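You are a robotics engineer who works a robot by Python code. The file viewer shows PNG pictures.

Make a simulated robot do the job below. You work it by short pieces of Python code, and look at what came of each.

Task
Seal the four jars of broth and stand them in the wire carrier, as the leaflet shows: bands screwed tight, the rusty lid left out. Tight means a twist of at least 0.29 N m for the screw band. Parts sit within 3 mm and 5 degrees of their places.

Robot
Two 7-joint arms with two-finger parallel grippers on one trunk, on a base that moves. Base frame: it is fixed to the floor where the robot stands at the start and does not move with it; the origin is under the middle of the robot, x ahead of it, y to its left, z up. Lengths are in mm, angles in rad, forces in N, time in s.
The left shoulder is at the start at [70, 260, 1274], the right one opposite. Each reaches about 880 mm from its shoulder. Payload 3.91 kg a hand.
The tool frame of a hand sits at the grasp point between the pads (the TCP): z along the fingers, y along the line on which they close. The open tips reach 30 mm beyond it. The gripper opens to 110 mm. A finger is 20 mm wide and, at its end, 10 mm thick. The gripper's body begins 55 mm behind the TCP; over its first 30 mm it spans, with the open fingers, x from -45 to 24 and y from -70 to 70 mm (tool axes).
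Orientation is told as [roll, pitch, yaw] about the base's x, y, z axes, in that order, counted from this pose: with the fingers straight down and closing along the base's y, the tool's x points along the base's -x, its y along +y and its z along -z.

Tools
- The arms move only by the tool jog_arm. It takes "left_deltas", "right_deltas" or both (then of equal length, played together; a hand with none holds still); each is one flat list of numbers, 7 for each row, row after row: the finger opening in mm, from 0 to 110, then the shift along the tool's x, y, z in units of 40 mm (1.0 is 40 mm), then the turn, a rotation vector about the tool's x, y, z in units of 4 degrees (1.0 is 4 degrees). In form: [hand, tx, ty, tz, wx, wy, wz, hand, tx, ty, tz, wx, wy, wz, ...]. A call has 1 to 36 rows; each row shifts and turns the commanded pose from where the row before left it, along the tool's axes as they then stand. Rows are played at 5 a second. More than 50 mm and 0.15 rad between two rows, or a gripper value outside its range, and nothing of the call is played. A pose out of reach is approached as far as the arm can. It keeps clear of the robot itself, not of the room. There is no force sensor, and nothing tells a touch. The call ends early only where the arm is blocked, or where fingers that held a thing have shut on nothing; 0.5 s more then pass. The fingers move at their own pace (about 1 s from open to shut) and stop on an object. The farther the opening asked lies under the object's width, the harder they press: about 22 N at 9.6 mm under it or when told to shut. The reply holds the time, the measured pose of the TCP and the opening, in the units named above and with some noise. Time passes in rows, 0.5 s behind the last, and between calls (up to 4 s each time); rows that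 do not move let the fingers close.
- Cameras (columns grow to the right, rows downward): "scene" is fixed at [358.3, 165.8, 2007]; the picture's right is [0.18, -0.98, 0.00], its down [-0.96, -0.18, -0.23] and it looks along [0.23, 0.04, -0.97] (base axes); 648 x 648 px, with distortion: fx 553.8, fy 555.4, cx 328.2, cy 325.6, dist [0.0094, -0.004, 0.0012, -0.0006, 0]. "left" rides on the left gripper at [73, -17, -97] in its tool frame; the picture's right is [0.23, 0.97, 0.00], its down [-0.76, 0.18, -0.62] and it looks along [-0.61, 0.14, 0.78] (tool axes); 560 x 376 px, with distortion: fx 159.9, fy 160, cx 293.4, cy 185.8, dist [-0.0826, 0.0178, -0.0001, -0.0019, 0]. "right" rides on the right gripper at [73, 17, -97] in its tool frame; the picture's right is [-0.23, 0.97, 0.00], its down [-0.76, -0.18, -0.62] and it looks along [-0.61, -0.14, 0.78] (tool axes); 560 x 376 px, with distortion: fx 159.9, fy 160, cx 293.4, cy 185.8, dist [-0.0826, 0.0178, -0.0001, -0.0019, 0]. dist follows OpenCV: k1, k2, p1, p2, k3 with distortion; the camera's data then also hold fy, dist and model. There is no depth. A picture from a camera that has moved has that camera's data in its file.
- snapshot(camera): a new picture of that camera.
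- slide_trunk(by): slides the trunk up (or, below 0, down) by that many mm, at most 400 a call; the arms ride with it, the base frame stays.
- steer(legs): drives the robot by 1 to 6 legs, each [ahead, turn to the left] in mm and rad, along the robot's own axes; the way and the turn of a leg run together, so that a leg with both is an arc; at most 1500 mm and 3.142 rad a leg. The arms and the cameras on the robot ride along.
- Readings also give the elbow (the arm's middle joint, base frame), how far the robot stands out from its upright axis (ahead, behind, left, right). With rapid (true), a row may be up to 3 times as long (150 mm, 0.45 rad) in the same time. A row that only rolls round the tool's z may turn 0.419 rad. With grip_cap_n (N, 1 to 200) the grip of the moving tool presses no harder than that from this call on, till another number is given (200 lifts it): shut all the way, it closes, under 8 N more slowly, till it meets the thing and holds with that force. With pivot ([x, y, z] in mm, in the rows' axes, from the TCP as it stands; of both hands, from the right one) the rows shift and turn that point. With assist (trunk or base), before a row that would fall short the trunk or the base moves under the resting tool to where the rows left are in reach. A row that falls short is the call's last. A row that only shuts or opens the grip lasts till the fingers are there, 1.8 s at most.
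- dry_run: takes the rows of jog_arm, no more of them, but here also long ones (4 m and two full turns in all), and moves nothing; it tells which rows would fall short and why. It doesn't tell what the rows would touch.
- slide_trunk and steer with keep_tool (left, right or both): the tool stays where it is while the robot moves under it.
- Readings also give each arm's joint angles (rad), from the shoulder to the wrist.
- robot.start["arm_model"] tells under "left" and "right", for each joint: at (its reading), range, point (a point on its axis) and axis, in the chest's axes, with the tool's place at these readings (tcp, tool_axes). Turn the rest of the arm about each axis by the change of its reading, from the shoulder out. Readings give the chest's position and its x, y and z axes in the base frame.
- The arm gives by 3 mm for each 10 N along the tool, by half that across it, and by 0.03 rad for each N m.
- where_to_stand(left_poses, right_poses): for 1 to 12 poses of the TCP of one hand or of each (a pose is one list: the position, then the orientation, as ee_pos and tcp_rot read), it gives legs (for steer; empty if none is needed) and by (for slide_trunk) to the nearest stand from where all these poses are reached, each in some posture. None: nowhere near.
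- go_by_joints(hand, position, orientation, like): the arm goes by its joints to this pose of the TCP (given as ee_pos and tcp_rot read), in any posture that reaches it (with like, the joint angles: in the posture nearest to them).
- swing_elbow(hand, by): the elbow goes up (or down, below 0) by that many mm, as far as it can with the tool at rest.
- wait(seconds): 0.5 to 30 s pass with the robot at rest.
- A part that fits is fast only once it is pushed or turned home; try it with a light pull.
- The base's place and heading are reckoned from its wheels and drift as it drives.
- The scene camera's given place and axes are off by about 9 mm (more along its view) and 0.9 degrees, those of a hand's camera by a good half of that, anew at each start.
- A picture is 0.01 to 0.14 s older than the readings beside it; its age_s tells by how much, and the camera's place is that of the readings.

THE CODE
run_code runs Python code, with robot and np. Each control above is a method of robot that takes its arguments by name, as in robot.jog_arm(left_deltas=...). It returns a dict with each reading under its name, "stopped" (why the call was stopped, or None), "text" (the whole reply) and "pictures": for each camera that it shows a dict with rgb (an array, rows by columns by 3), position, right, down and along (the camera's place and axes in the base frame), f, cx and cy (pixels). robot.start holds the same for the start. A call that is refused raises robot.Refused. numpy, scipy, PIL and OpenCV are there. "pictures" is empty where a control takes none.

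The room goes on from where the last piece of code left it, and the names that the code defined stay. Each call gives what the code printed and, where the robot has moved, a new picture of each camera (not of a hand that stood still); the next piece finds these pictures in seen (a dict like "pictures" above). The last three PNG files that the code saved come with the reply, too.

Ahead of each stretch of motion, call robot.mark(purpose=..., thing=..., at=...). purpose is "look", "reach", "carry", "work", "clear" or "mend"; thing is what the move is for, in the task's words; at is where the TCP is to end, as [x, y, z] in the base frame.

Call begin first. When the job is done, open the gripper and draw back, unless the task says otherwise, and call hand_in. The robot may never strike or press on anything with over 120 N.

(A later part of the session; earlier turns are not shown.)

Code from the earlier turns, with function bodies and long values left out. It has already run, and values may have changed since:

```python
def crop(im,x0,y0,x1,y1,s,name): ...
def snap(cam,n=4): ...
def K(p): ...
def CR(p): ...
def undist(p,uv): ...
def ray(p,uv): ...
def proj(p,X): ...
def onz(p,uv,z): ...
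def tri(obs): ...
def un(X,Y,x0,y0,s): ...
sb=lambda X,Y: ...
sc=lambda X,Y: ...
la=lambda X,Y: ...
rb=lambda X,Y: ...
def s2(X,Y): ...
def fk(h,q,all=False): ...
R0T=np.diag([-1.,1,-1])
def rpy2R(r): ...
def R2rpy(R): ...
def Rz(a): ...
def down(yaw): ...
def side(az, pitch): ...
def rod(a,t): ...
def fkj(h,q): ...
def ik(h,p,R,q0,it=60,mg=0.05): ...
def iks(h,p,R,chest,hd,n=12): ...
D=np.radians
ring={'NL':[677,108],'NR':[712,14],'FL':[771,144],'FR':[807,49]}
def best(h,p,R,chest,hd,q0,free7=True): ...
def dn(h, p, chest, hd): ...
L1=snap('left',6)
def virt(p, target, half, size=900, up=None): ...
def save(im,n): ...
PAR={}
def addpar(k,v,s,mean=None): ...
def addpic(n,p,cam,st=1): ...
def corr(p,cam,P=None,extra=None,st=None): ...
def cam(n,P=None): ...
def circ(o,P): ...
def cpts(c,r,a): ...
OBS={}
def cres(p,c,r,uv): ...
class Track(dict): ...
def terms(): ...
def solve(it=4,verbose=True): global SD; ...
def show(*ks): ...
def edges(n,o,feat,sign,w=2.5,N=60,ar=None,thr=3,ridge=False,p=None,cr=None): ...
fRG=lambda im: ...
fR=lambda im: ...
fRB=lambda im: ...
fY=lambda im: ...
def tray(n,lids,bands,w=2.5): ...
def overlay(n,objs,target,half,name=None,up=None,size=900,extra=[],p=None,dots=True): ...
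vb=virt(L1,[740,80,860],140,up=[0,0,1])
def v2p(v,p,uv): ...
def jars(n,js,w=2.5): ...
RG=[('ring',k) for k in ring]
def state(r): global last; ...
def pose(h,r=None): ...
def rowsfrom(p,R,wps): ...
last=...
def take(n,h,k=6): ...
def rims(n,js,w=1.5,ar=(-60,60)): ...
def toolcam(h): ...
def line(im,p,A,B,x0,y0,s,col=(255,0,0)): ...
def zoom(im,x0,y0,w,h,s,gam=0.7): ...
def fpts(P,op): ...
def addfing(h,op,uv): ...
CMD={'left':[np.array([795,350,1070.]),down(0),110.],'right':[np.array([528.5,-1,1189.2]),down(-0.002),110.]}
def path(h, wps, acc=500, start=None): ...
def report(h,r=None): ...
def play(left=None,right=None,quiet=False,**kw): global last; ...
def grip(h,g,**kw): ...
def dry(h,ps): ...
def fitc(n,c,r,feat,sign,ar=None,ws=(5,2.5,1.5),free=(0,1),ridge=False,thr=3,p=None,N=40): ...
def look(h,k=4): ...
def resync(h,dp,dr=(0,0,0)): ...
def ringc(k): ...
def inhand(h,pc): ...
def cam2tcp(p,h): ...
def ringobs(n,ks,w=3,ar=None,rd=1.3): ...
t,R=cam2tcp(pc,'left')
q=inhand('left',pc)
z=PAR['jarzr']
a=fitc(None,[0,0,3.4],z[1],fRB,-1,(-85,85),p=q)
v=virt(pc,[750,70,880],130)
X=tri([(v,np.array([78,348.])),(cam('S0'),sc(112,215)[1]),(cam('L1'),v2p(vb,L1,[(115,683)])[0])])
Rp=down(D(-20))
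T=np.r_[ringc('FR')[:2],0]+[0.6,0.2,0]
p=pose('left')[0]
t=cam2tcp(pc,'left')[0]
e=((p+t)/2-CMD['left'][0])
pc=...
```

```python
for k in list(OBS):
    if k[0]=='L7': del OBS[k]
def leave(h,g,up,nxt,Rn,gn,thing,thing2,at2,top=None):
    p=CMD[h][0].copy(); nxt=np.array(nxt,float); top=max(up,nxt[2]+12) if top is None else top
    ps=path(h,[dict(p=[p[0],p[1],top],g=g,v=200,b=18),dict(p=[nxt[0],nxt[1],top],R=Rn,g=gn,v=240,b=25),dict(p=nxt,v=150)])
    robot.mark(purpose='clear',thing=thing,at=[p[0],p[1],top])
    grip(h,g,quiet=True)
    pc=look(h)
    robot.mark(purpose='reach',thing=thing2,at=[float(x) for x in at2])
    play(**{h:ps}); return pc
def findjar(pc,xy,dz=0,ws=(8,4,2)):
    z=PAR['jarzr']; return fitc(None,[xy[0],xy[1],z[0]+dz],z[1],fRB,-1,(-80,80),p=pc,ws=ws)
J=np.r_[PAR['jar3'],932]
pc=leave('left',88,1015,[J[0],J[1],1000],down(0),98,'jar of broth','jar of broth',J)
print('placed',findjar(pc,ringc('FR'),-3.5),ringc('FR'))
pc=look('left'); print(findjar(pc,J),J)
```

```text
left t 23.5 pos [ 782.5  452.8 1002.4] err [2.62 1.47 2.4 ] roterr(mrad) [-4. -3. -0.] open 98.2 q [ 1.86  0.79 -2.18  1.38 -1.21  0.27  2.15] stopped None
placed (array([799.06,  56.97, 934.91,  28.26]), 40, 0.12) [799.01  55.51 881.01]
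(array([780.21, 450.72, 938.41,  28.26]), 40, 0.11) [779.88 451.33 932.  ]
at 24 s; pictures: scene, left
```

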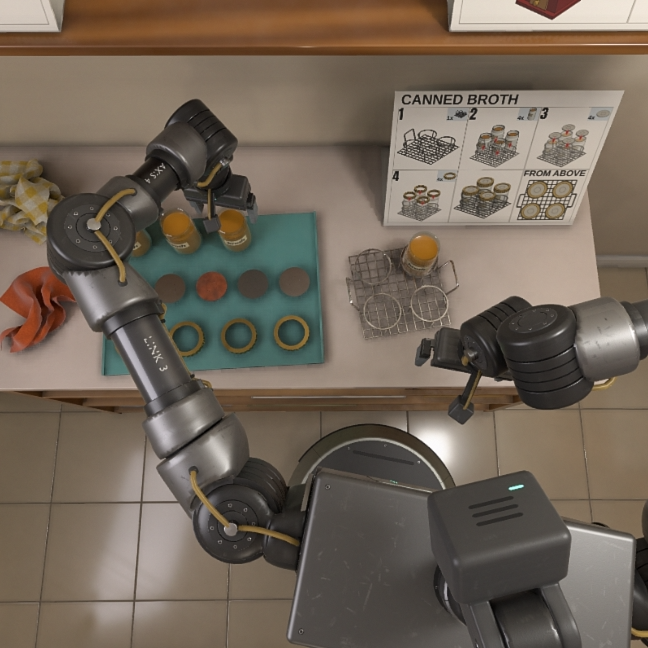

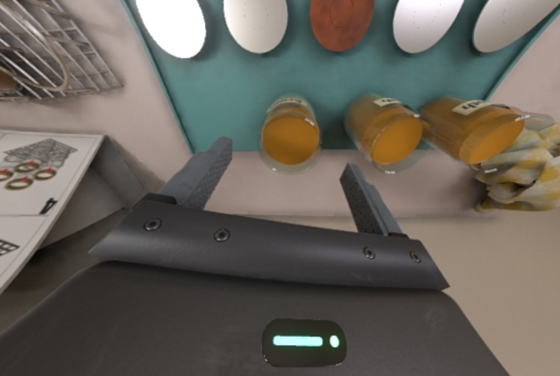

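```python
take('L8','left'); jars('L8',[1,2,3]); tray('L8',[2,3,4,5],[]); rims('L8',[2,3],ar=(-40,40)); solve(2,False)
resync('left',[1.2,0.8,1.5],[-4,0,0])
def tcpnow(h,pc): return (pose(h)[0]+cam2tcp(pc,h)[0])/2
def pickjar(j,yaw):
    J=np.r_[PAR['jar%d'%j],933]; R=down(D(yaw))
    robot.mark(purpose='reach',thing='jar of broth',at=J.tolist())
    play(left=path('left',[dict(p=J,R=R,v=80)]))
    pc=look('left'); a=findjar(pc,J); t=tcpnow('left',pc); print('jar',a,'tcp',t)
    assert np.linalg.norm(a[0][:2]-t[:2])<4 and a[1]>30
    grip('left',45)
    assert 65<last['left_opening']<70
    pc=look('left'); t=(t+tcpnow('left',pc))/2
    return PAR['jarzr'][0]-t[2]
def carryjar(k,yaw,lift=85,via=None):
    J=CMD['left'][0].copy(); T=np.r_[ringc(k)[:2],978]; top=J[2]+lift
    ps=path('left',[dict(p=[J[0],J[1],top],v=150,b=45)]+([dict(p=list(via)+[top],R=down(D(yaw*.6)),v=200,b=80)] if via else [])+[dict(p=[T[0],T[1],top],R=down(D(yaw)),v=200,b=30),dict(p=T,v=100)],acc=350)
    k_=robot.dry_run(left_deltas=rowsfrom(CMD['left'][0],CMD['left'][1],ps))['text']; assert 'every row' in k_,k_
    robot.mark(purpose='carry',thing='jar of broth',at=[T[0],T[1],929])
    play(left=ps)
def jaroff(n,k,zs,vis):
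    take(n,'left')
    for i in range(2): ringobs(n,vis); solve(2,False)
    pc=cam(n); t,R=cam2tcp(pc,'left'); a=fitc(None,[0,0,zs],PAR['jarzr'][1],fRB,-1,(-85,85),p=inhand('left',pc))
    b=t+R@R0T@[a[0][0],a[0][1],-88]; print('inhand',a,'tcp',t,'foot',b,'ring',ringc(k)); show('p_'+n,'car')
    return (ringc(k)-b)[:2]
zs=pickjar(3,0); print(zs)
carryjar('NR',-30)
d=jaroff('L9','NR',zs,['NL','FL']); print(d)
overlay('L9',RG,[720,60,880],130,'a.png');
```

```text
left t 25.6 pos [781.1 449.  933.7] err [ 1.17 -2.16  0.7 ] roterr(mrad) [ 5. -2. -1.] open 98.2 q [ 1.72  0.76 -2.19  1.33 -1.09  0.21  2.16] stopped None
jar (array([779.9 , 452.17, 938.74,  28.14]), 40, 0.05) tcp [781.55 450.01 933.73]
left t 26.3 pos [781.2 449.4 933.6] err [ 1.27 -1.76  0.6 ] roterr(mrad) [ 5. -2. -1.] open 67.3 q [ 1.72  0.76 -2.19  1.33 -1.09  0.21  2.16] stopped None
5.08204701141392
left t 30.3 pos [702.3  18.6 976.2] err [-3.28 -1.68 -1.8 ] roterr(mrad) [ 3. -1.  2.] open 67.3 q [ 1.74  0.01 -1.96  1.62 -1.19  0.15  2.66] stopped None
inhand (array([-2.47, -0.28,  5.08, 28.14]), 32, 0.11) tcp [704.61  19.58 977.69] foot [702.52  20.87 889.69] ring [705.49  20.05 881.16]
p_L9 [ 0.41 -0.15 -0.12  0.42  0.6  -0.16] +- [0.42 0.42 0.43 1.37 1.33 1.4 ]
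car [734.4   84.32 362.73] +- [0.7  0.36 1.65]
[ 2.97 -0.82]
at 30 s; pictures: scene, left, a.png
```

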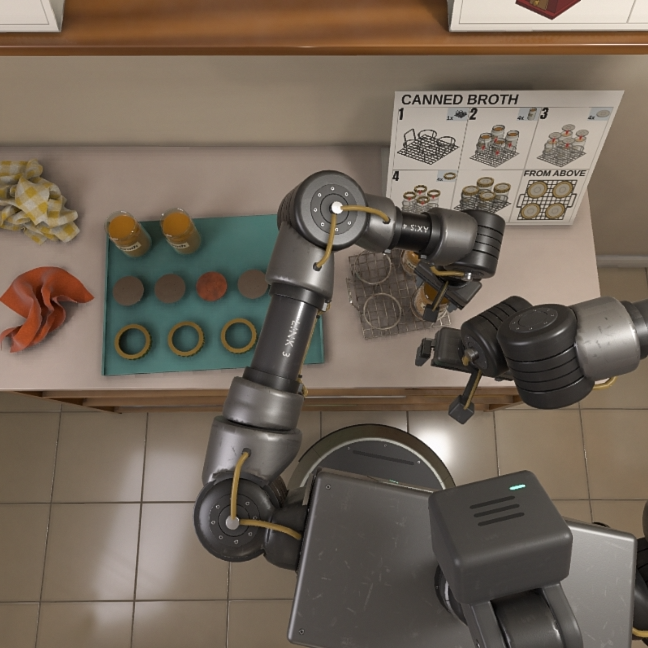

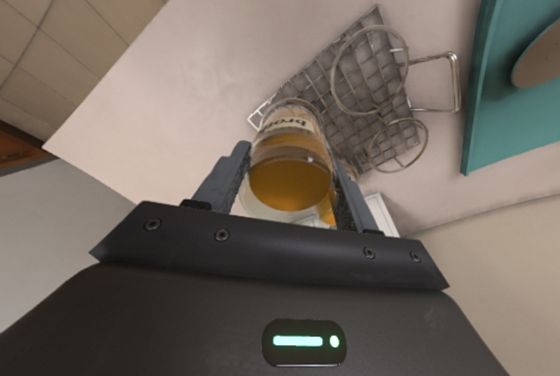

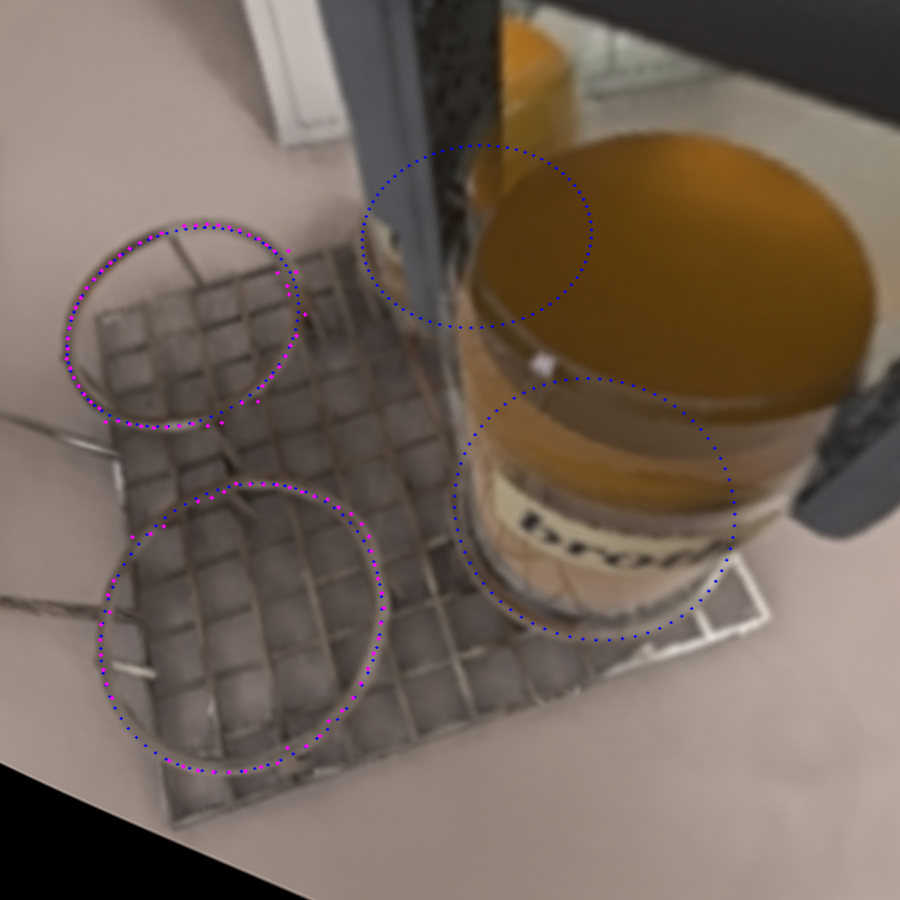

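```python
def lowerjar(k,d,zs):
    T=CMD['left'][0]+[d[0],d[1],0]; T[2]=0; zc=PAR['jarzr'][0]-3.7-zs
    play(left=path('left',[dict(p=T+[0,0,975],v=25,b=2),dict(p=T+[0,0,958],v=35,b=0),dict(p=T+[0,0,zc+4],v=60,b=0),dict(p=T+[0,0,zc-3],v=18)]))
    pc=look('left'); t=tcpnow('left',pc); a=findjar(pc,ringc(k),-3.7); print('tcp',t,'expected contact',zc,'jar',a,'ring',ringc(k))
    return abs(t[2]-zc)<2 and np.linalg.norm(a[0][:2]-ringc(k)[:2])<2
ok=lowerjar('NR',d,zs); print(ok)
```

```text
left t 32.2 pos [706.6  18.  929.1] err [-1.95 -1.47  2.  ] roterr(mrad) [ 2. -2.  2.] open 67.3 q [ 1.64 -0.01 -2.    1.54 -1.15  0.08  2.61] stopped None
tcp [707.    18.09 929.91] expected contact 930.096213552879 jar (array([705.77,  18.8 , 935.18,  28.14]), 40, 0.13) ring [705.49  20.05 881.16]
True
at 32 s; pictures: scene, left
```

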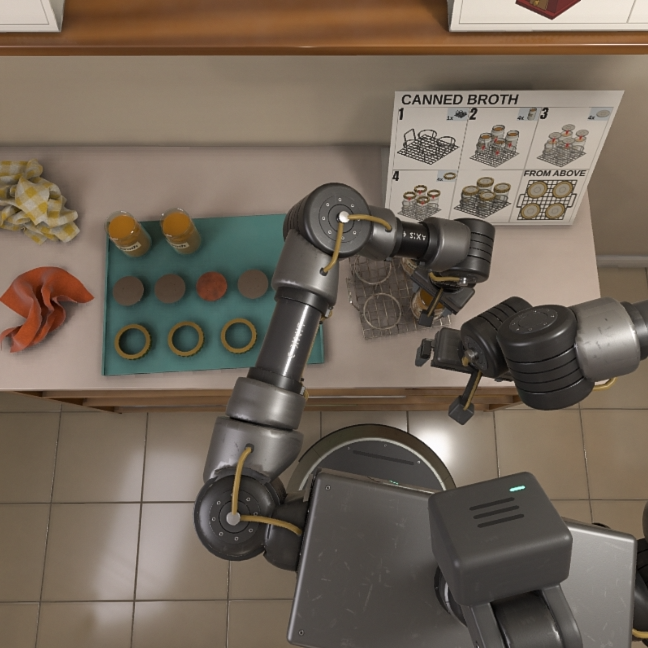

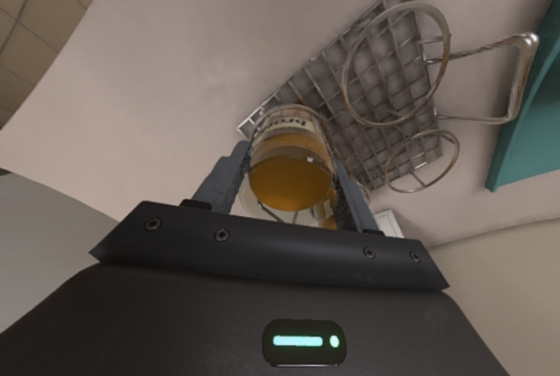

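```python
J=np.r_[PAR['jar2'],933]
pc=leave('left',88,1015,[J[0],J[1],1000],down(D(5)),98,'jar of broth','jar of broth',J)
print('placed',findjar(pc,ringc('NR'),-3.7),ringc('NR'))
take('L10','left'); a=findjar(cam('L10'),J); print(a,J); assert np.linalg.norm(a[0][:2]-J[:2])<3 and a[1]>30
jars('L10',[1,2]); tray('L10',[1,2,3,4],[]); solve(2,False)
zs=pickjar(2,5); print(zs)
carryjar('FL',-20)
d=jaroff('L11','FL',zs,['NL']); print(d)
overlay('L11',RG,[730,110,880],130,'a.png');
```

```text
left t 37.1 pos [ 753.4  556.  1002.5] err [ 0.53 -1.48  2.5 ] roterr(mrad) [ 2. -4. -2.] open 98.1 q [ 1.88  0.93 -2.23  1.24 -1.23  0.3   1.96] stopped None
placed (array([705.08,  21.28, 935.18,  28.14]), 39, 0.19) [705.49  20.05 881.16]
(array([753.95, 558.45, 938.88,  28.14]), 40, 0.1) [752.87 557.48 933.  ]
left t 38.7 pos [752.7 556.8 933.1] err [-0.41 -0.99  0.1 ] roterr(mrad) [ 0. -3. -2.] open 98.1 q [ 1.71  0.92 -2.2   1.2  -1.1   0.26  1.97] stopped None
jar (array([753.62, 558.94, 938.99,  28.11]), 40, 0.19) tcp [752.75 556.71 933.82]
left t 39.4 pos [751.4 556.  933.3] err [-1.71 -1.79  0.3 ] roterr(mrad) [ 0. -4. -2.] open 67.5 q [ 1.71  0.92 -2.2   1.2  -1.1   0.26  1.97] stopped None
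5.20938247686172
left t 43.7 pos [762.4 149.  979.1] err [-0.97  0.36  1.1 ] roterr(mrad) [5. 2. 5.] open 67.5 q [ 1.75  0.28 -2.01  1.58 -1.19  0.17  2.52] stopped None
inhand (array([ 0.19, -0.43,  5.21, 28.09]), 40, 0.1) tcp [763.26 148.5  978.14] foot [763.13 148.39 890.14] ring [763.51 148.72 881.06]
p_L11 [-0.46 -0.14 -0.25  0.35 -0.48 -0.35] +- [0.37 0.4  0.45 1.38 1.43 1.44]
car [734.54  84.44 362.05] +- [0.69 0.35 1.59]
[0.38 0.33]
at 44 s; pictures: scene, left, a.png
```

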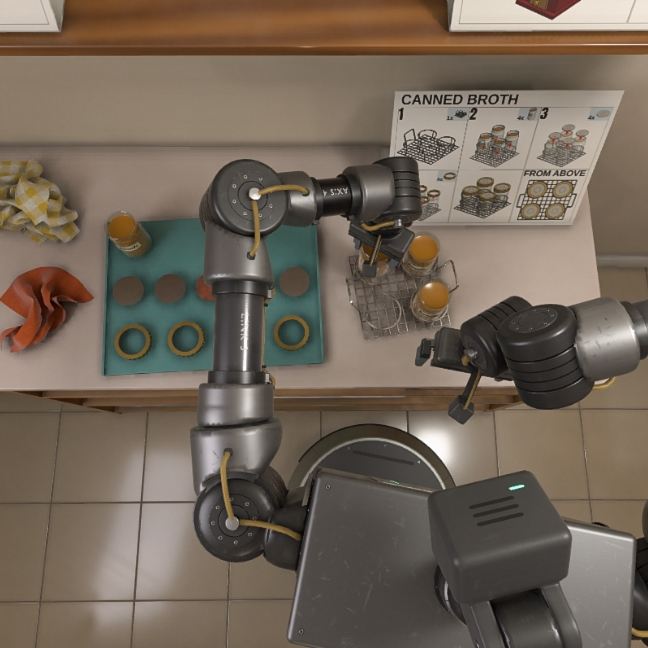

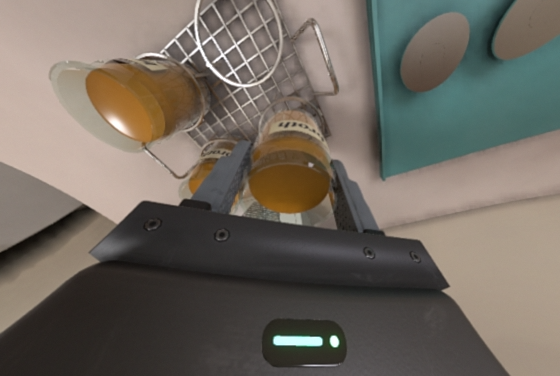

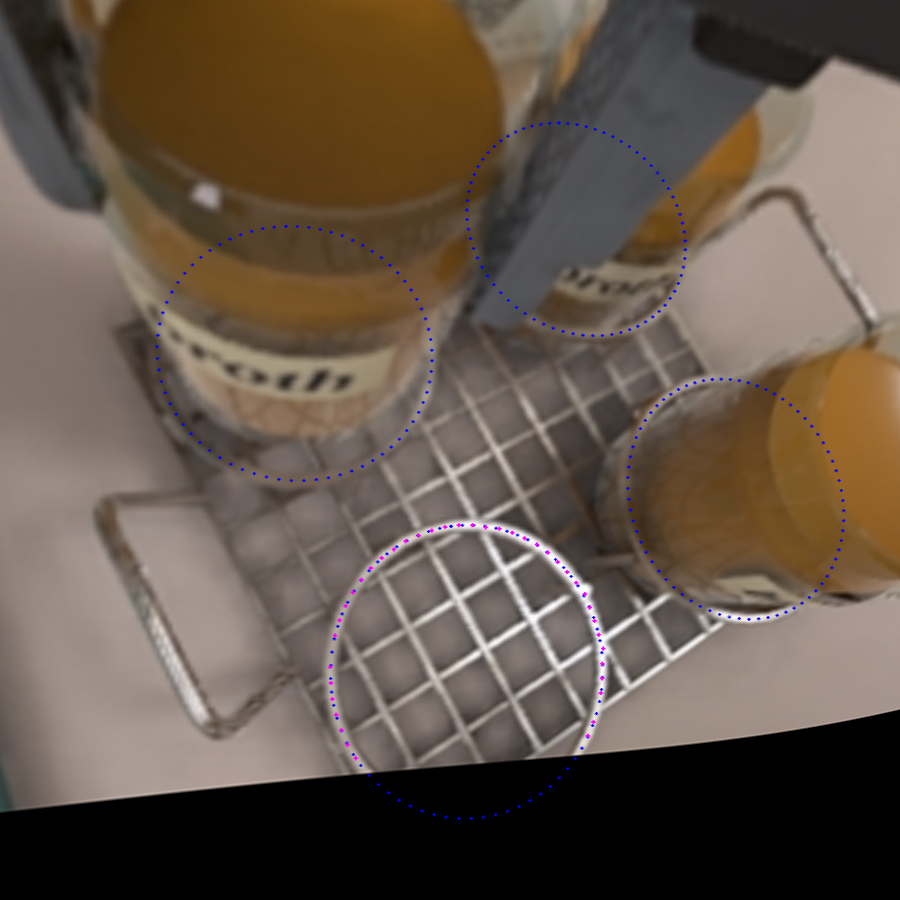

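```python
ok=lowerjar('FL',d,zs); assert ok
J=np.r_[PAR['jar1'],933]
pc=leave('left',88,1015,[J[0],J[1],1000],down(D(10)),98,'jar of broth','jar of broth',J)
print('placed',findjar(pc,ringc('FL'),-3.7),ringc('FL'))
take('L12','left'); a=findjar(cam('L12'),J); print(a,J); assert np.linalg.norm(a[0][:2]-J[:2])<3 and a[1]>30
jars('L12',[1]); tray('L12',[1,2,3],[]); solve(2,False)
zs=pickjar(1,10); print(zs)
carryjar('NL',-25,via=(662,270))
d=jaroff('L13','NL',zs,[]); print(d)
overlay('L13',RG,[690,110,880],130,'a.png');
```

```text
left t 45.6 pos [764.6 147.1 929.7] err [ 0.85 -1.87  2.66] roterr(mrad) [-1. -4. -2.] open 67.5 q [ 1.65  0.26 -2.03  1.52 -1.13  0.1   2.48] stopped None
tcp [764.14 147.5  929.81] expected contact 930.038050136053 jar (array([763.5 , 147.43, 935.25,  28.09]), 40, 0.2) ring [763.51 148.72 881.06]
left t 50.2 pos [725.3 665.  999.8] err [-1.21  0.63 -0.2 ] roterr(mrad) [ 4. -0. -4.] open 98.5 q [ 1.84  0.96 -2.31  0.9  -1.24  0.43  1.69] stopped None
placed (array([765.66, 147.72, 935.25,  28.09]), 40, 0.1) [763.51 148.72 881.06]
(array([725.64, 665.83, 938.95,  28.09]), 40, 0.1) [726.51 664.37 933.  ]
left t 51.8 pos [726.3 666.6 932.9] err [-0.06  1.7  -0.1 ] roterr(mrad) [ 6.  0. -4.] open 98.5 q [ 1.62  0.95 -2.19  0.81 -1.15  0.4   1.68] stopped None
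jar (array([725.3 , 665.09, 938.8 ,  28.1 ]), 40, 0.1) tcp [726.45 666.28 933.44]
left t 52.6 pos [726.9 666.9 933.5] err [0.54 2.   0.5 ] roterr(mrad) [ 4. -0. -4.] open 67.4 q [ 1.63  0.95 -2.19  0.81 -1.15  0.4   1.68] stopped None
4.946347881484826
left t 57.3 pos [672.3 112.4 977.3] err [ 2.08 -0.98 -0.7 ] roterr(mrad) [6. 1. 4.] open 67.4 q [ 1.77  0.25 -1.99  1.93 -1.17  0.06  2.79] stopped None
inhand (array([-2.43, -0.53,  4.95, 28.1 ]), 30, 0.19) tcp [672.87 112.21 978.5 ] foot [670.32 113.32 890.51] ring [670.21 113.37 881.  ]
p_L13 [0. 0. 0. 0. 0. 0.] +- [0.6 0.6 0.6 1.5 1.5 1.5]
car [734.55  84.4  362.33] +- [0.69 0.35 1.54]
[-0.11  0.05]
at 57 s; pictures: scene, left, a.png
```

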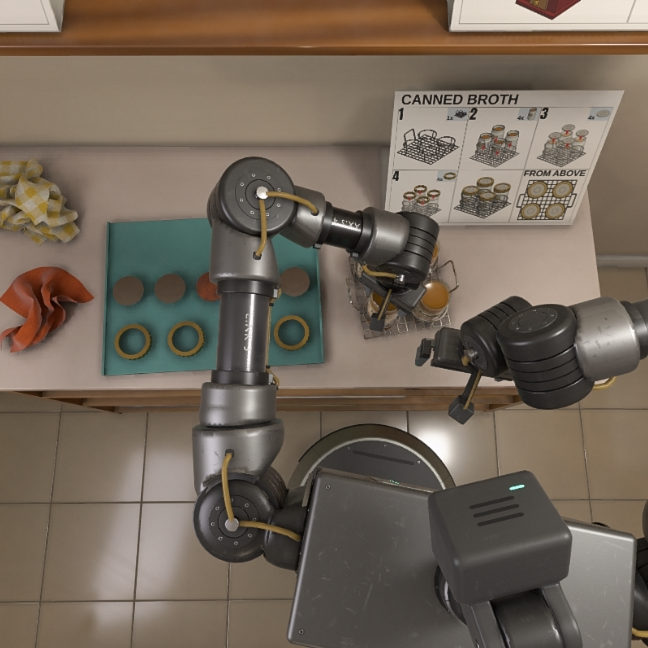

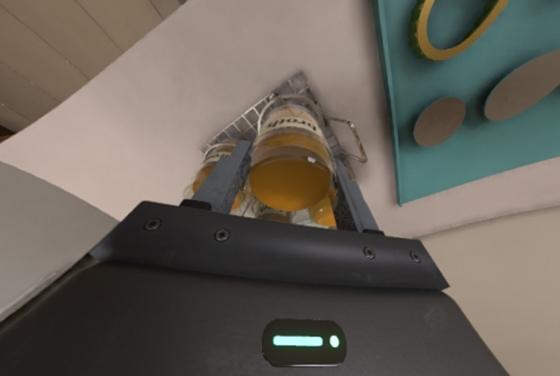

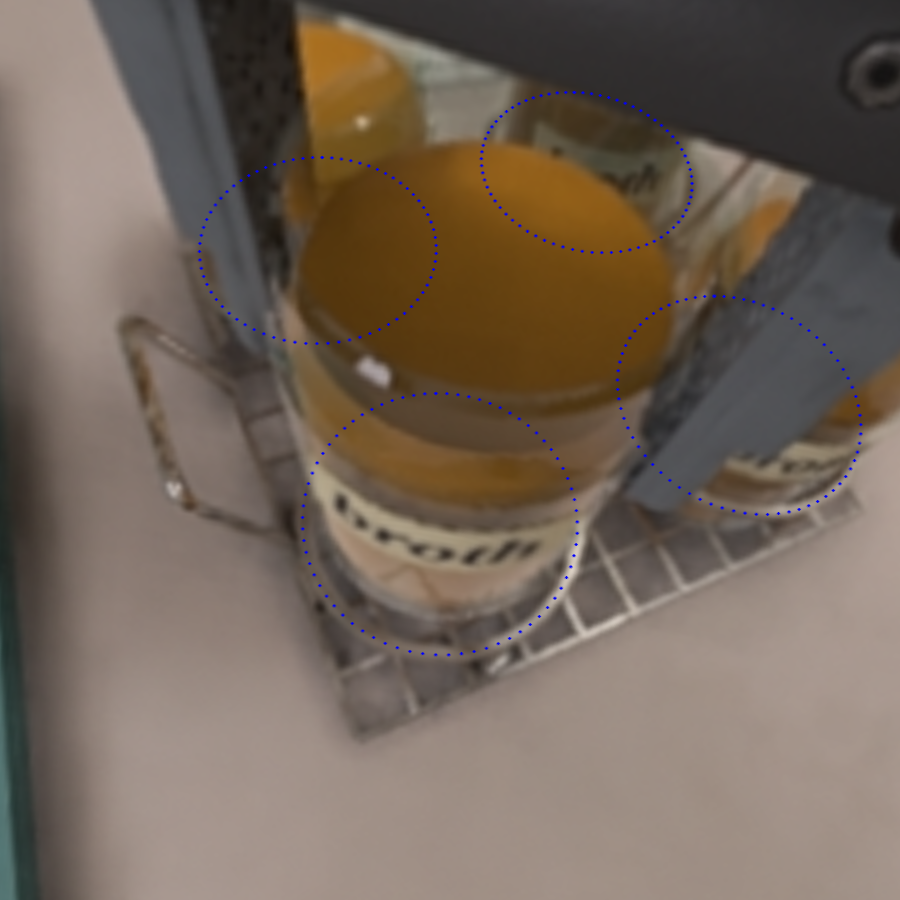

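```python
ok=lowerjar('NL',d,zs); print(ok)
take('L14','left',10); take('R14','right',16)
l5=circ(('lid',5),PAR)[0]; show('lidzr','bandzr')
a=virt(cam('L14'),l5,55,600,[0,0,1])['rgb']; b=virt(cam('L14'),circ(('bo',4),PAR)[0],55,600,[0,0,1])['rgb']
c=virt(cam('L14'),circ(('lid',4),PAR)[0],55,600,[0,0,1])['rgb']; e=virt(cam('R14'),circ(('lid',2),PAR)[0],80,600,[0,0,1])['rgb']
save(np.vstack([np.hstack([a,b]),np.hstack([c,e])]),'a.png')
a=virt(cam('L9'),l5,55,600,[0,0,1])['rgb']; b=virt(cam('L12'),circ(('lid',4),PAR)[0],90,600,[0,0,1])['rgb']
save(np.hstack([a,b]),'b.png')
save(virt(cam('L2'),[960,0,960],200,1000,[0,0,1])['rgb'],'c.png')
```

```text
left t 59.3 pos [670.7 113.1 929.6] err [ 0.59 -0.32  2.47] roterr(mrad) [ 3. -5.  4.] open 67.4 q [ 1.67  0.23 -2.03  1.87 -1.13 -0.04  2.75] stopped None
tcp [671.16 113.33 929.9 ] expected contact 930.1296406670482 jar (array([669.39, 114.11, 935.08,  28.1 ]), 35, 0.21) ring [670.21 113.37 881.  ]
True
lidzr [865.61  32.79] +- [1.29 0.05]
bandzr [865.07  36.95  27.85] +- [1.3  0.08 0.07]
at 59 s; pictures: scene, left, a.png, b.png, c.png
```

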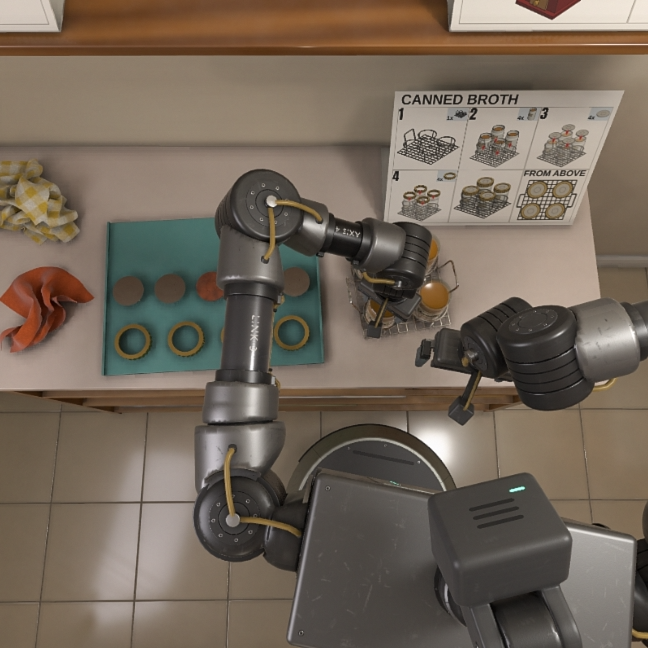

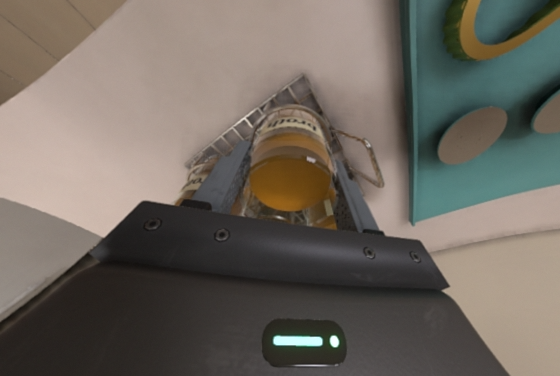

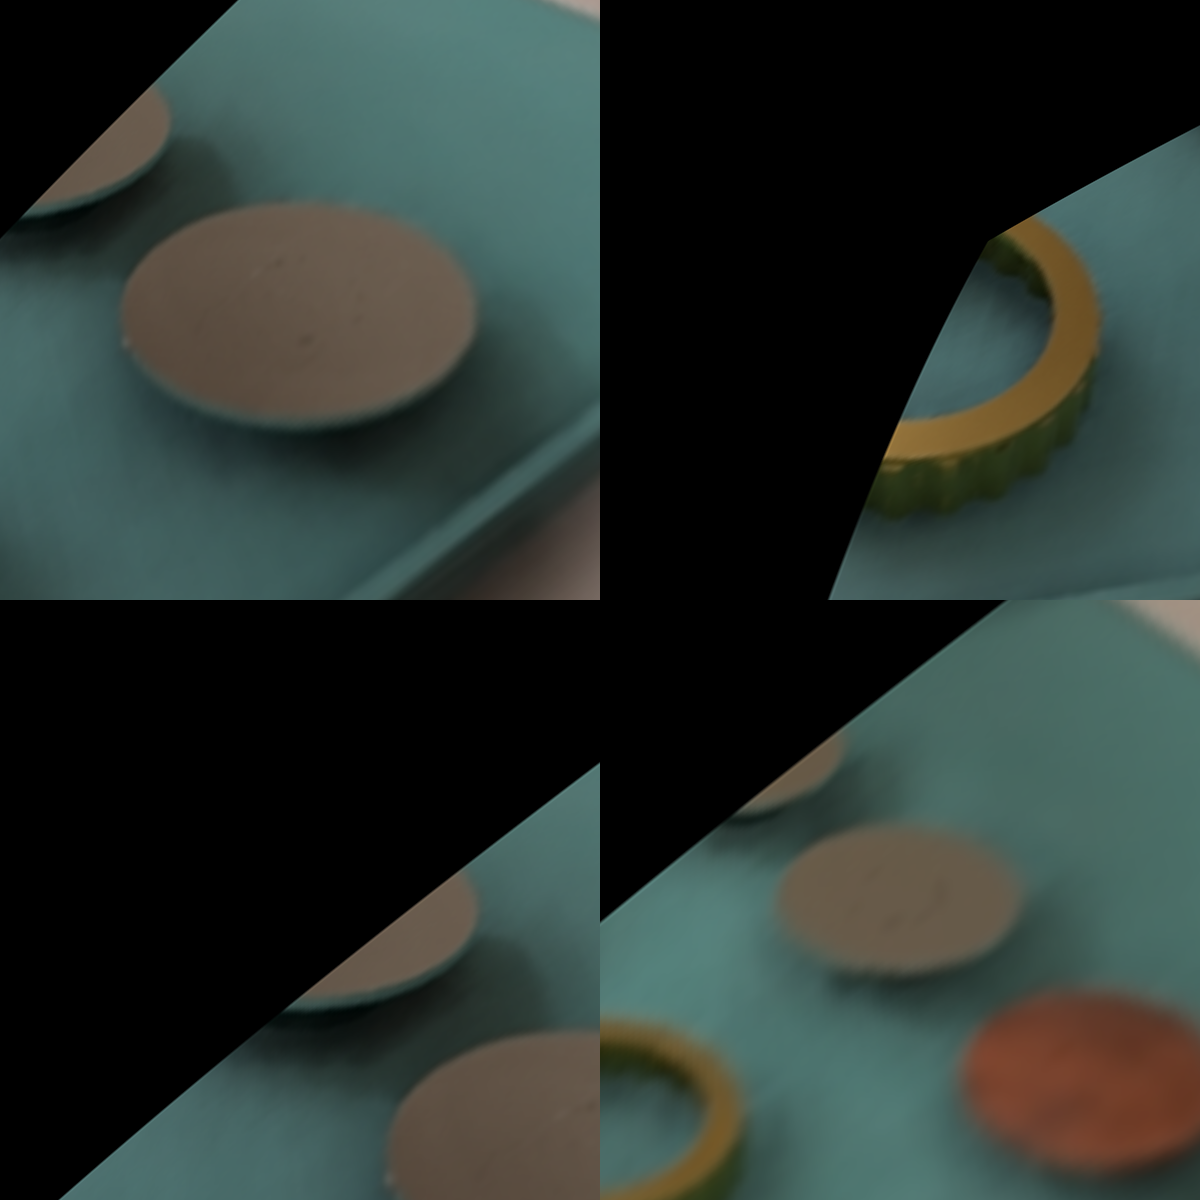

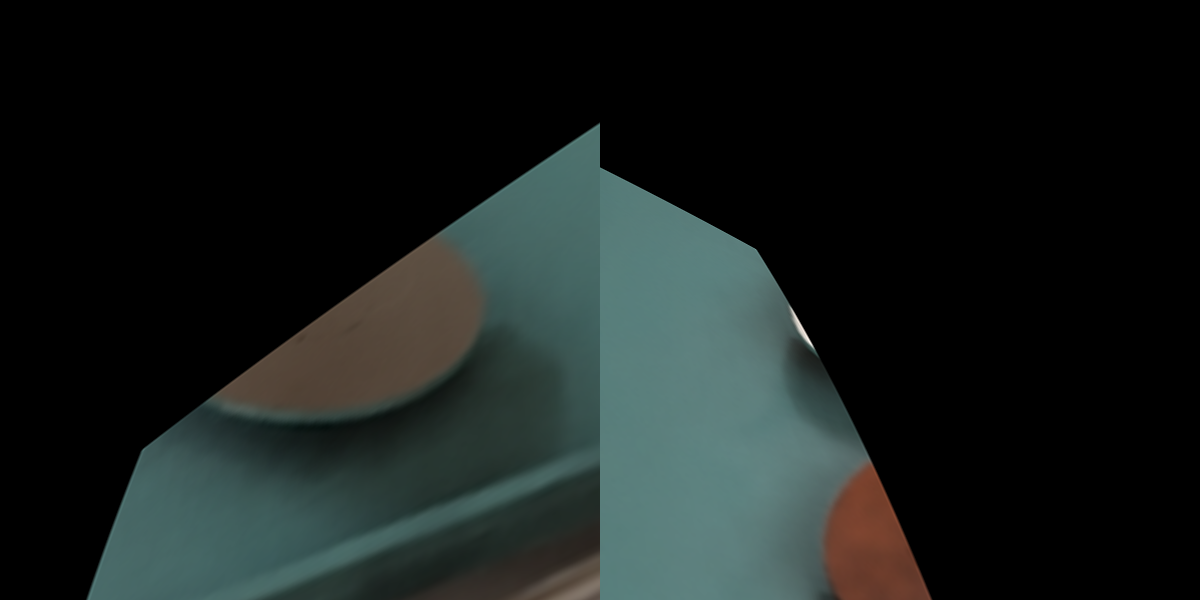

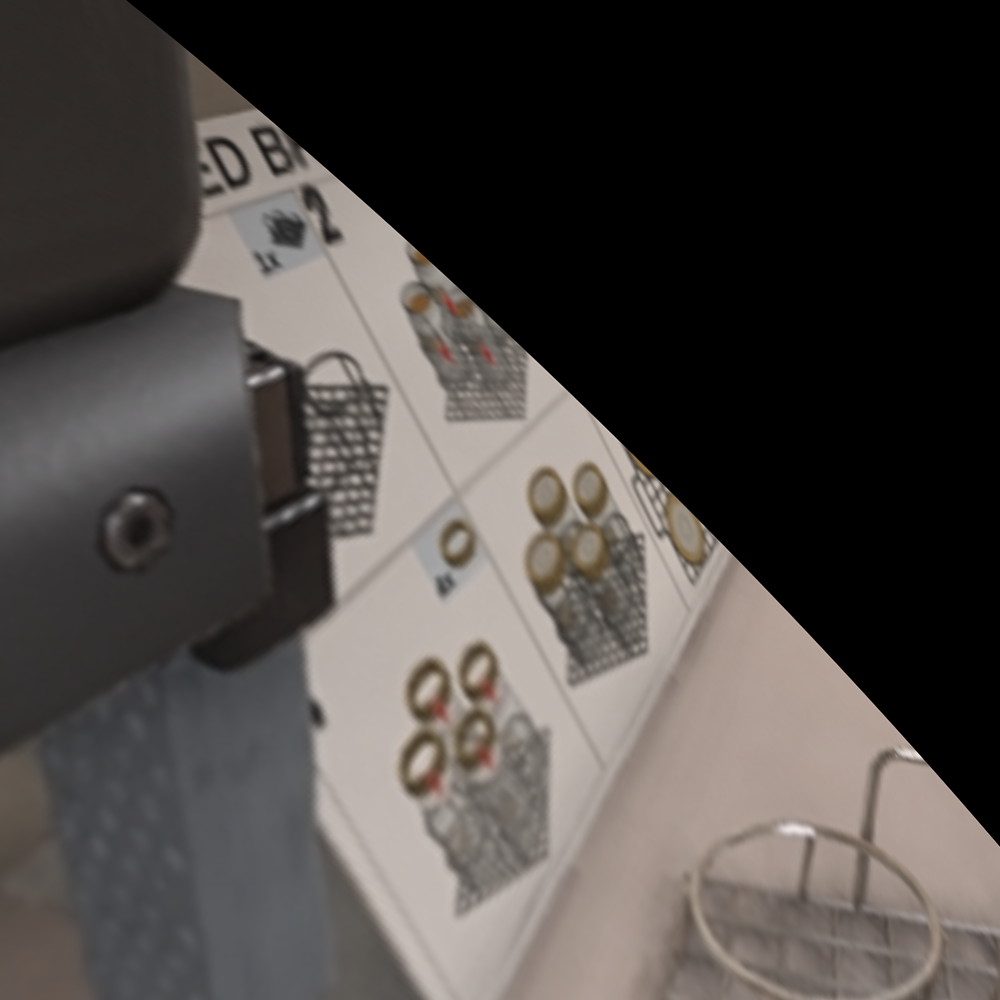

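```python
def enh(im,lo=1,hi=99.5):
    a,b=np.percentile(im[im.sum(2)>0],[lo,hi]); return np.clip((im-a)/(b-a)*255,0,255).astype(np.uint8)
pc=cam('L11'); a=findjar(pc,ringc('NR'),-3.7); print(a); xy=a[0][:2]
b=fitc(None,np.r_[xy,950],31.5,fR,1,(-100,100),p=pc,ws=(4,2),thr=1,free=(2,3)); print(b)
for n,j in [('L8',3),('L10',2),('L12',1),('L8',2),('L10',1),('L4',3)]:
    print(n,fitc(n,np.r_[PAR['jar%d'%j],953.5],31.5,fR,1,(-75,75),ws=(3,2),thr=1,free=(2,3)))
v=virt(pc,np.r_[xy,925],55,800,[0,0,1]); save(enh(v['rgb']),'a.png')
v=virt(cam('L4'),np.r_[PAR['jar3'],925],55,800,[0,0,1]); save(enh(v['rgb']),'b.png')
c4=circ(('bo',4),PAR)[0]
save(np.hstack([overlay('L14',[],c4,55,None,[0,0,1],600,extra=[(c4,37),(np.r_[c4[:2],851],37)]),overlay('L14',[],l5,55,None,[0,0,1],600,extra=[(l5,32.8),(l5-[0,0,2.5],32.8)])]),'c.png')
```

```text
(array([706.14,  21.61, 935.08,  28.1 ]), 40, 0.27)
(array([706.14,  21.61, 950.43,  31.38]), 38, 0.35)
L8 (array([780.1 , 451.63, 953.23,  32.12]), 34, 0.13)
L10 (array([753.15, 558.23, 953.86,  32.13]), 34, 0.21)
L12 (array([726.36, 664.99, 953.54,  32.28]), 33, 0.27)
L8 (array([753.15, 558.23, 956.79,  26.87]), 39, 0.37)
L10 (array([726.36, 664.99, 950.43,  33.23]), 34, 0.42)
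L4 (array([780.1 , 451.63, 956.  ,  29.05]), 39, 0.17)
at 59 s; pictures: a.png, b.png, c.png
```

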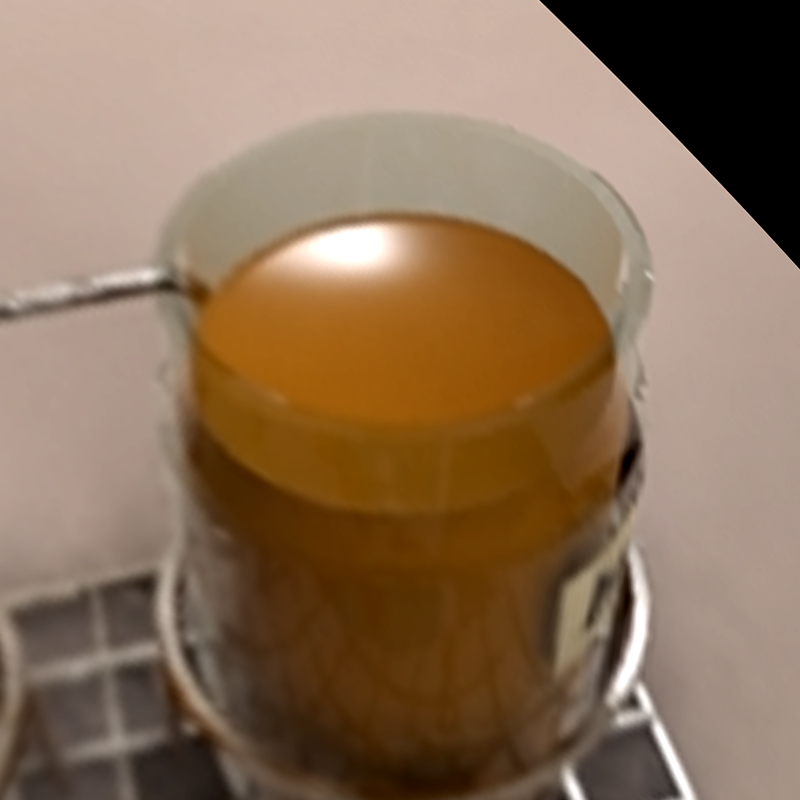

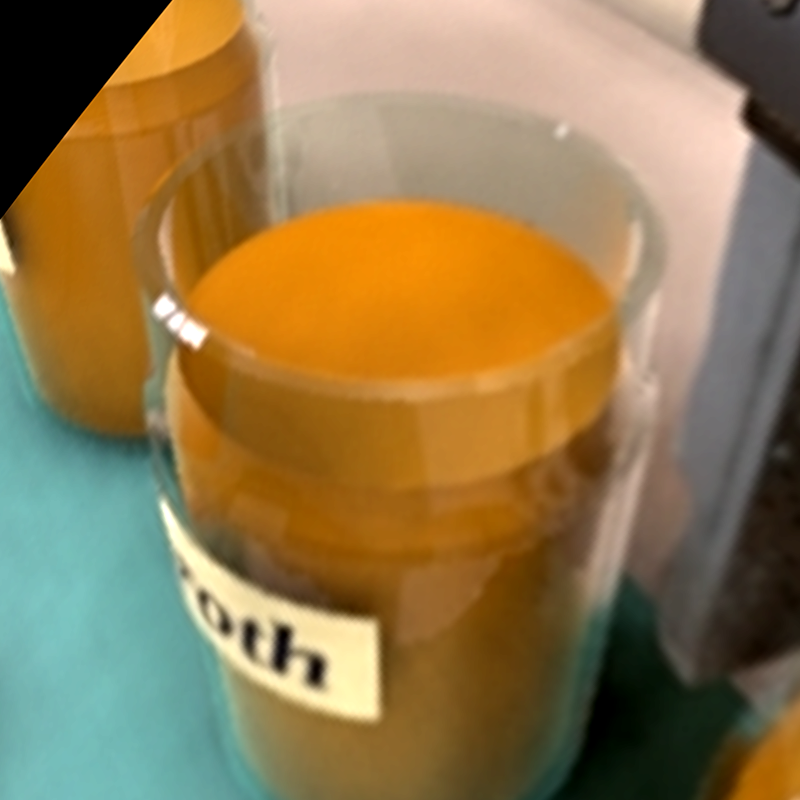

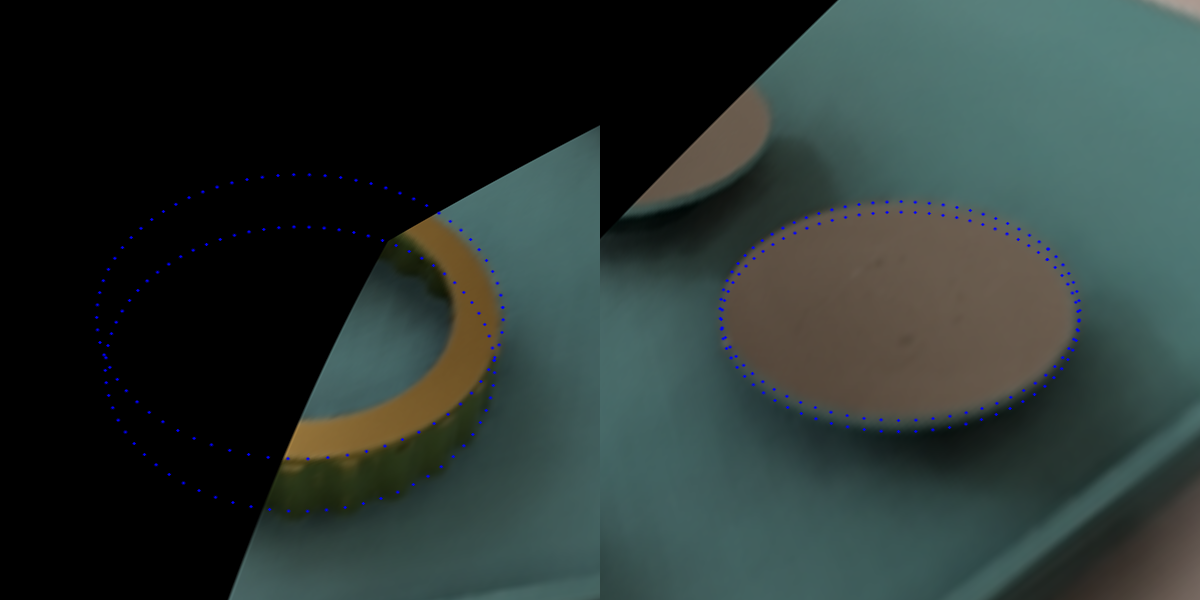

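```python
Lp=np.r_[PAR['lid5'],890.5]
pc=leave('left',88,1005,[Lp[0],Lp[1],915],down(D(-22)),88,'jar of broth','lid',Lp)
print('placed',findjar(pc,ringc('NL'),-3.7),ringc('NL'))
take('L15','left'); addpic('S15',snap('scene',10),'scene'); take('R15','right',10)
def findlid(pc,xy,z=None,free=(0,1),ws=(8,4,2),ar=None,feat=fRG):
    return fitc(None,[xy[0],xy[1],PAR['lidzr'][0] if z is None else z],PAR['lidzr'][1],feat,-1,ar,p=pc,ws=ws,free=free,N=60)
print(findlid(cam('L15'),Lp,free=(0,1,2)),Lp)
for k in ring: print(k,fitc('S15',np.r_[ringc(k)[:2],935.1],28.1,fRB,-1,(-90,90),ws=(2,1.5)),ringc(k))
overlay('L15',[('lid',5)],l5,75,'a.png'); overlay('S15',RG,[740,80,890],130,'b.png');
```

```text
left t 62.9 pos [701.9 308.8 912.4] err [-1.58  1.07 -2.6 ] roterr(mrad) [ 3.  4. -0.] open 88.2 q [ 1.69  0.68 -2.15  1.83 -1.07 -0.03  2.3 ] stopped None
placed (array([669.05, 112.98, 935.08,  28.1 ]), 36, 0.19) [670.21 113.37 881.  ]
(array([703.48, 306.54, 864.87,  32.79]), 60, 0.1) [703.48 307.73 890.5 ]
NL (array([671.29, 113.73, 935.1 ,  28.1 ]), 40, 0.28) [670.21 113.37 881.  ]
NR (array([706.7 ,  20.26, 935.1 ,  28.1 ]), 38, 0.22) [705.58  20.07 881.  ]
FL (array([764.91, 147.37, 935.1 ,  28.1 ]), 40, 0.19) [763.52 148.74 881.  ]
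FR (array([799.92,  55.84, 935.1 ,  28.1 ]), 40, 0.11) [798.89  55.44 881.  ]
at 63 s; pictures: scene, left, a.png, b.png
```

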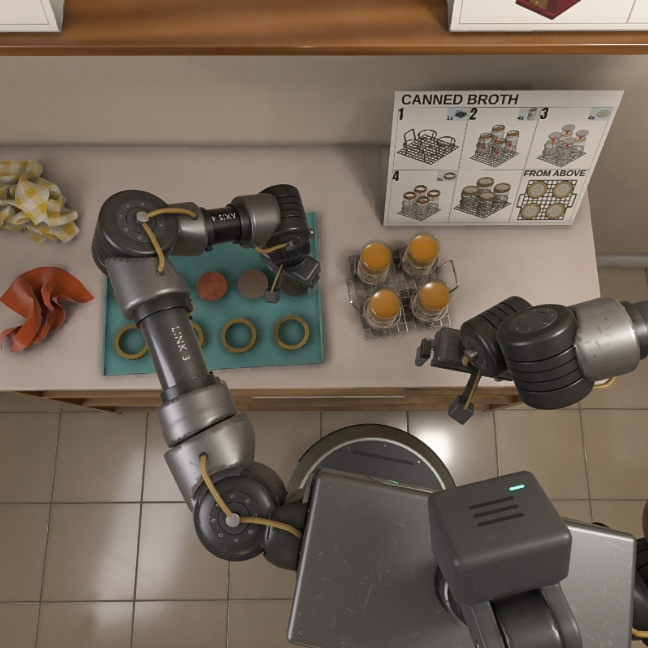

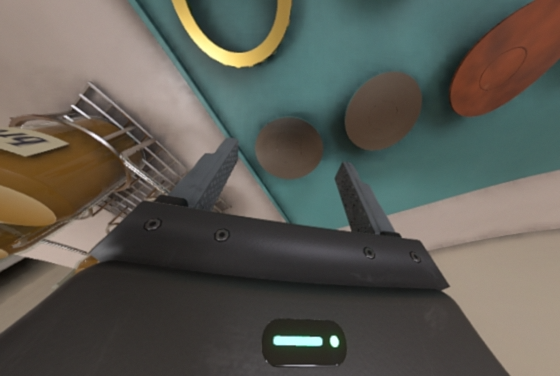

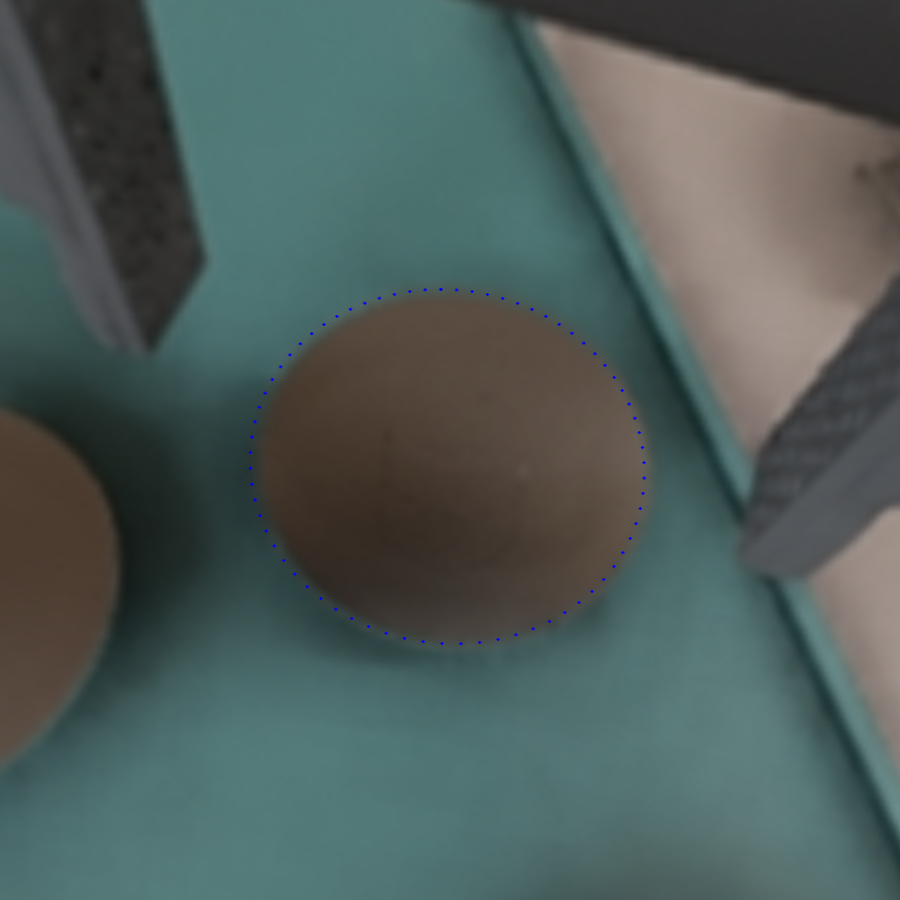

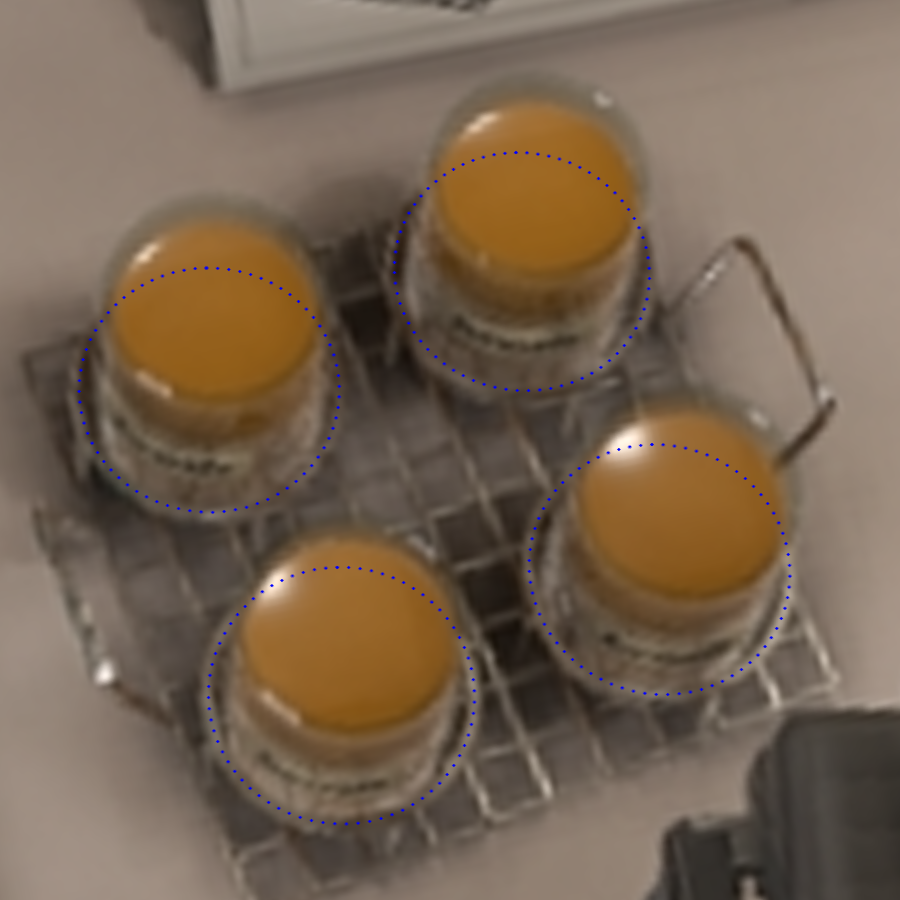

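```python
v15=virt(cam('L15'),l5,75); v14=virt(cam('L14'),l5,55,600,[0,0,1])
for zz in [853,856,859,862]:
    A=onz(v15,[(512,15),(735,490)],zz); B=onz(v14,[(365,595),(598,414)],zz); u=(A[1]-A[0])/np.linalg.norm(A[1]-A[0])
    print(zz,np.cross(u,B-A[0])[:,2],'lid centre to rim',np.cross(u,l5-A[0])[2])
tray('L15',[4,5],[4]); solve(3); show('lidzr','bandzr','m_left','fing','p_L15','lid5'); print(cam2tcp(cam('L15'),'left')[0])
```

```text
853 [-0.9  -1.52] lid centre to rim -50.81423698344295
856 [2.45 1.84] lid centre to rim -49.21911926488285
859 [5.8 5.2] lid centre to rim -47.62400154632272
862 [9.15 8.57] lid centre to rim -46.02888382776265
{'S0': 0.12, 'L0': 0.13, 'R0': 0.23, 'L1': 0.11, 'R1': 0.18, 'L2': 0.17, 'L3': 0.16, 'R3': 0.17, 'L4': 0.15, 'L5': 0.34, 'L6': 0.28, 'L8': 0.16, 'L9': 0.31, 'L10': 0.14, 'L11': 0.08, 'L12': 0.14, 'L15': 0.15, 'Fleft': 0.11, 'Fright': 0.17}
lidzr [865.85  32.77] +- [1.24 0.05]
bandzr [865.29  36.84  27.91] +- [1.26 0.07 0.06]
m_left [  2.48  -0.27   7.23 -11.64  -3.21   3.48] +- [0.25 0.43 1.24 1.83 0.91 0.86]
fing [ 9.78  0.76 29.93] +- [0.14 0.42 0.49]
p_L15 [ 0.64  0.23 -0.02 -0.17  0.95 -0.6 ] +- [0.33 0.3  0.33 1.38 1.29 1.21]
lid5 [703.34 307.56] +- [0.63 0.28]
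[702.59 308.91 914.16]
at 63 s; pictures: none, as the robot has not moved
```

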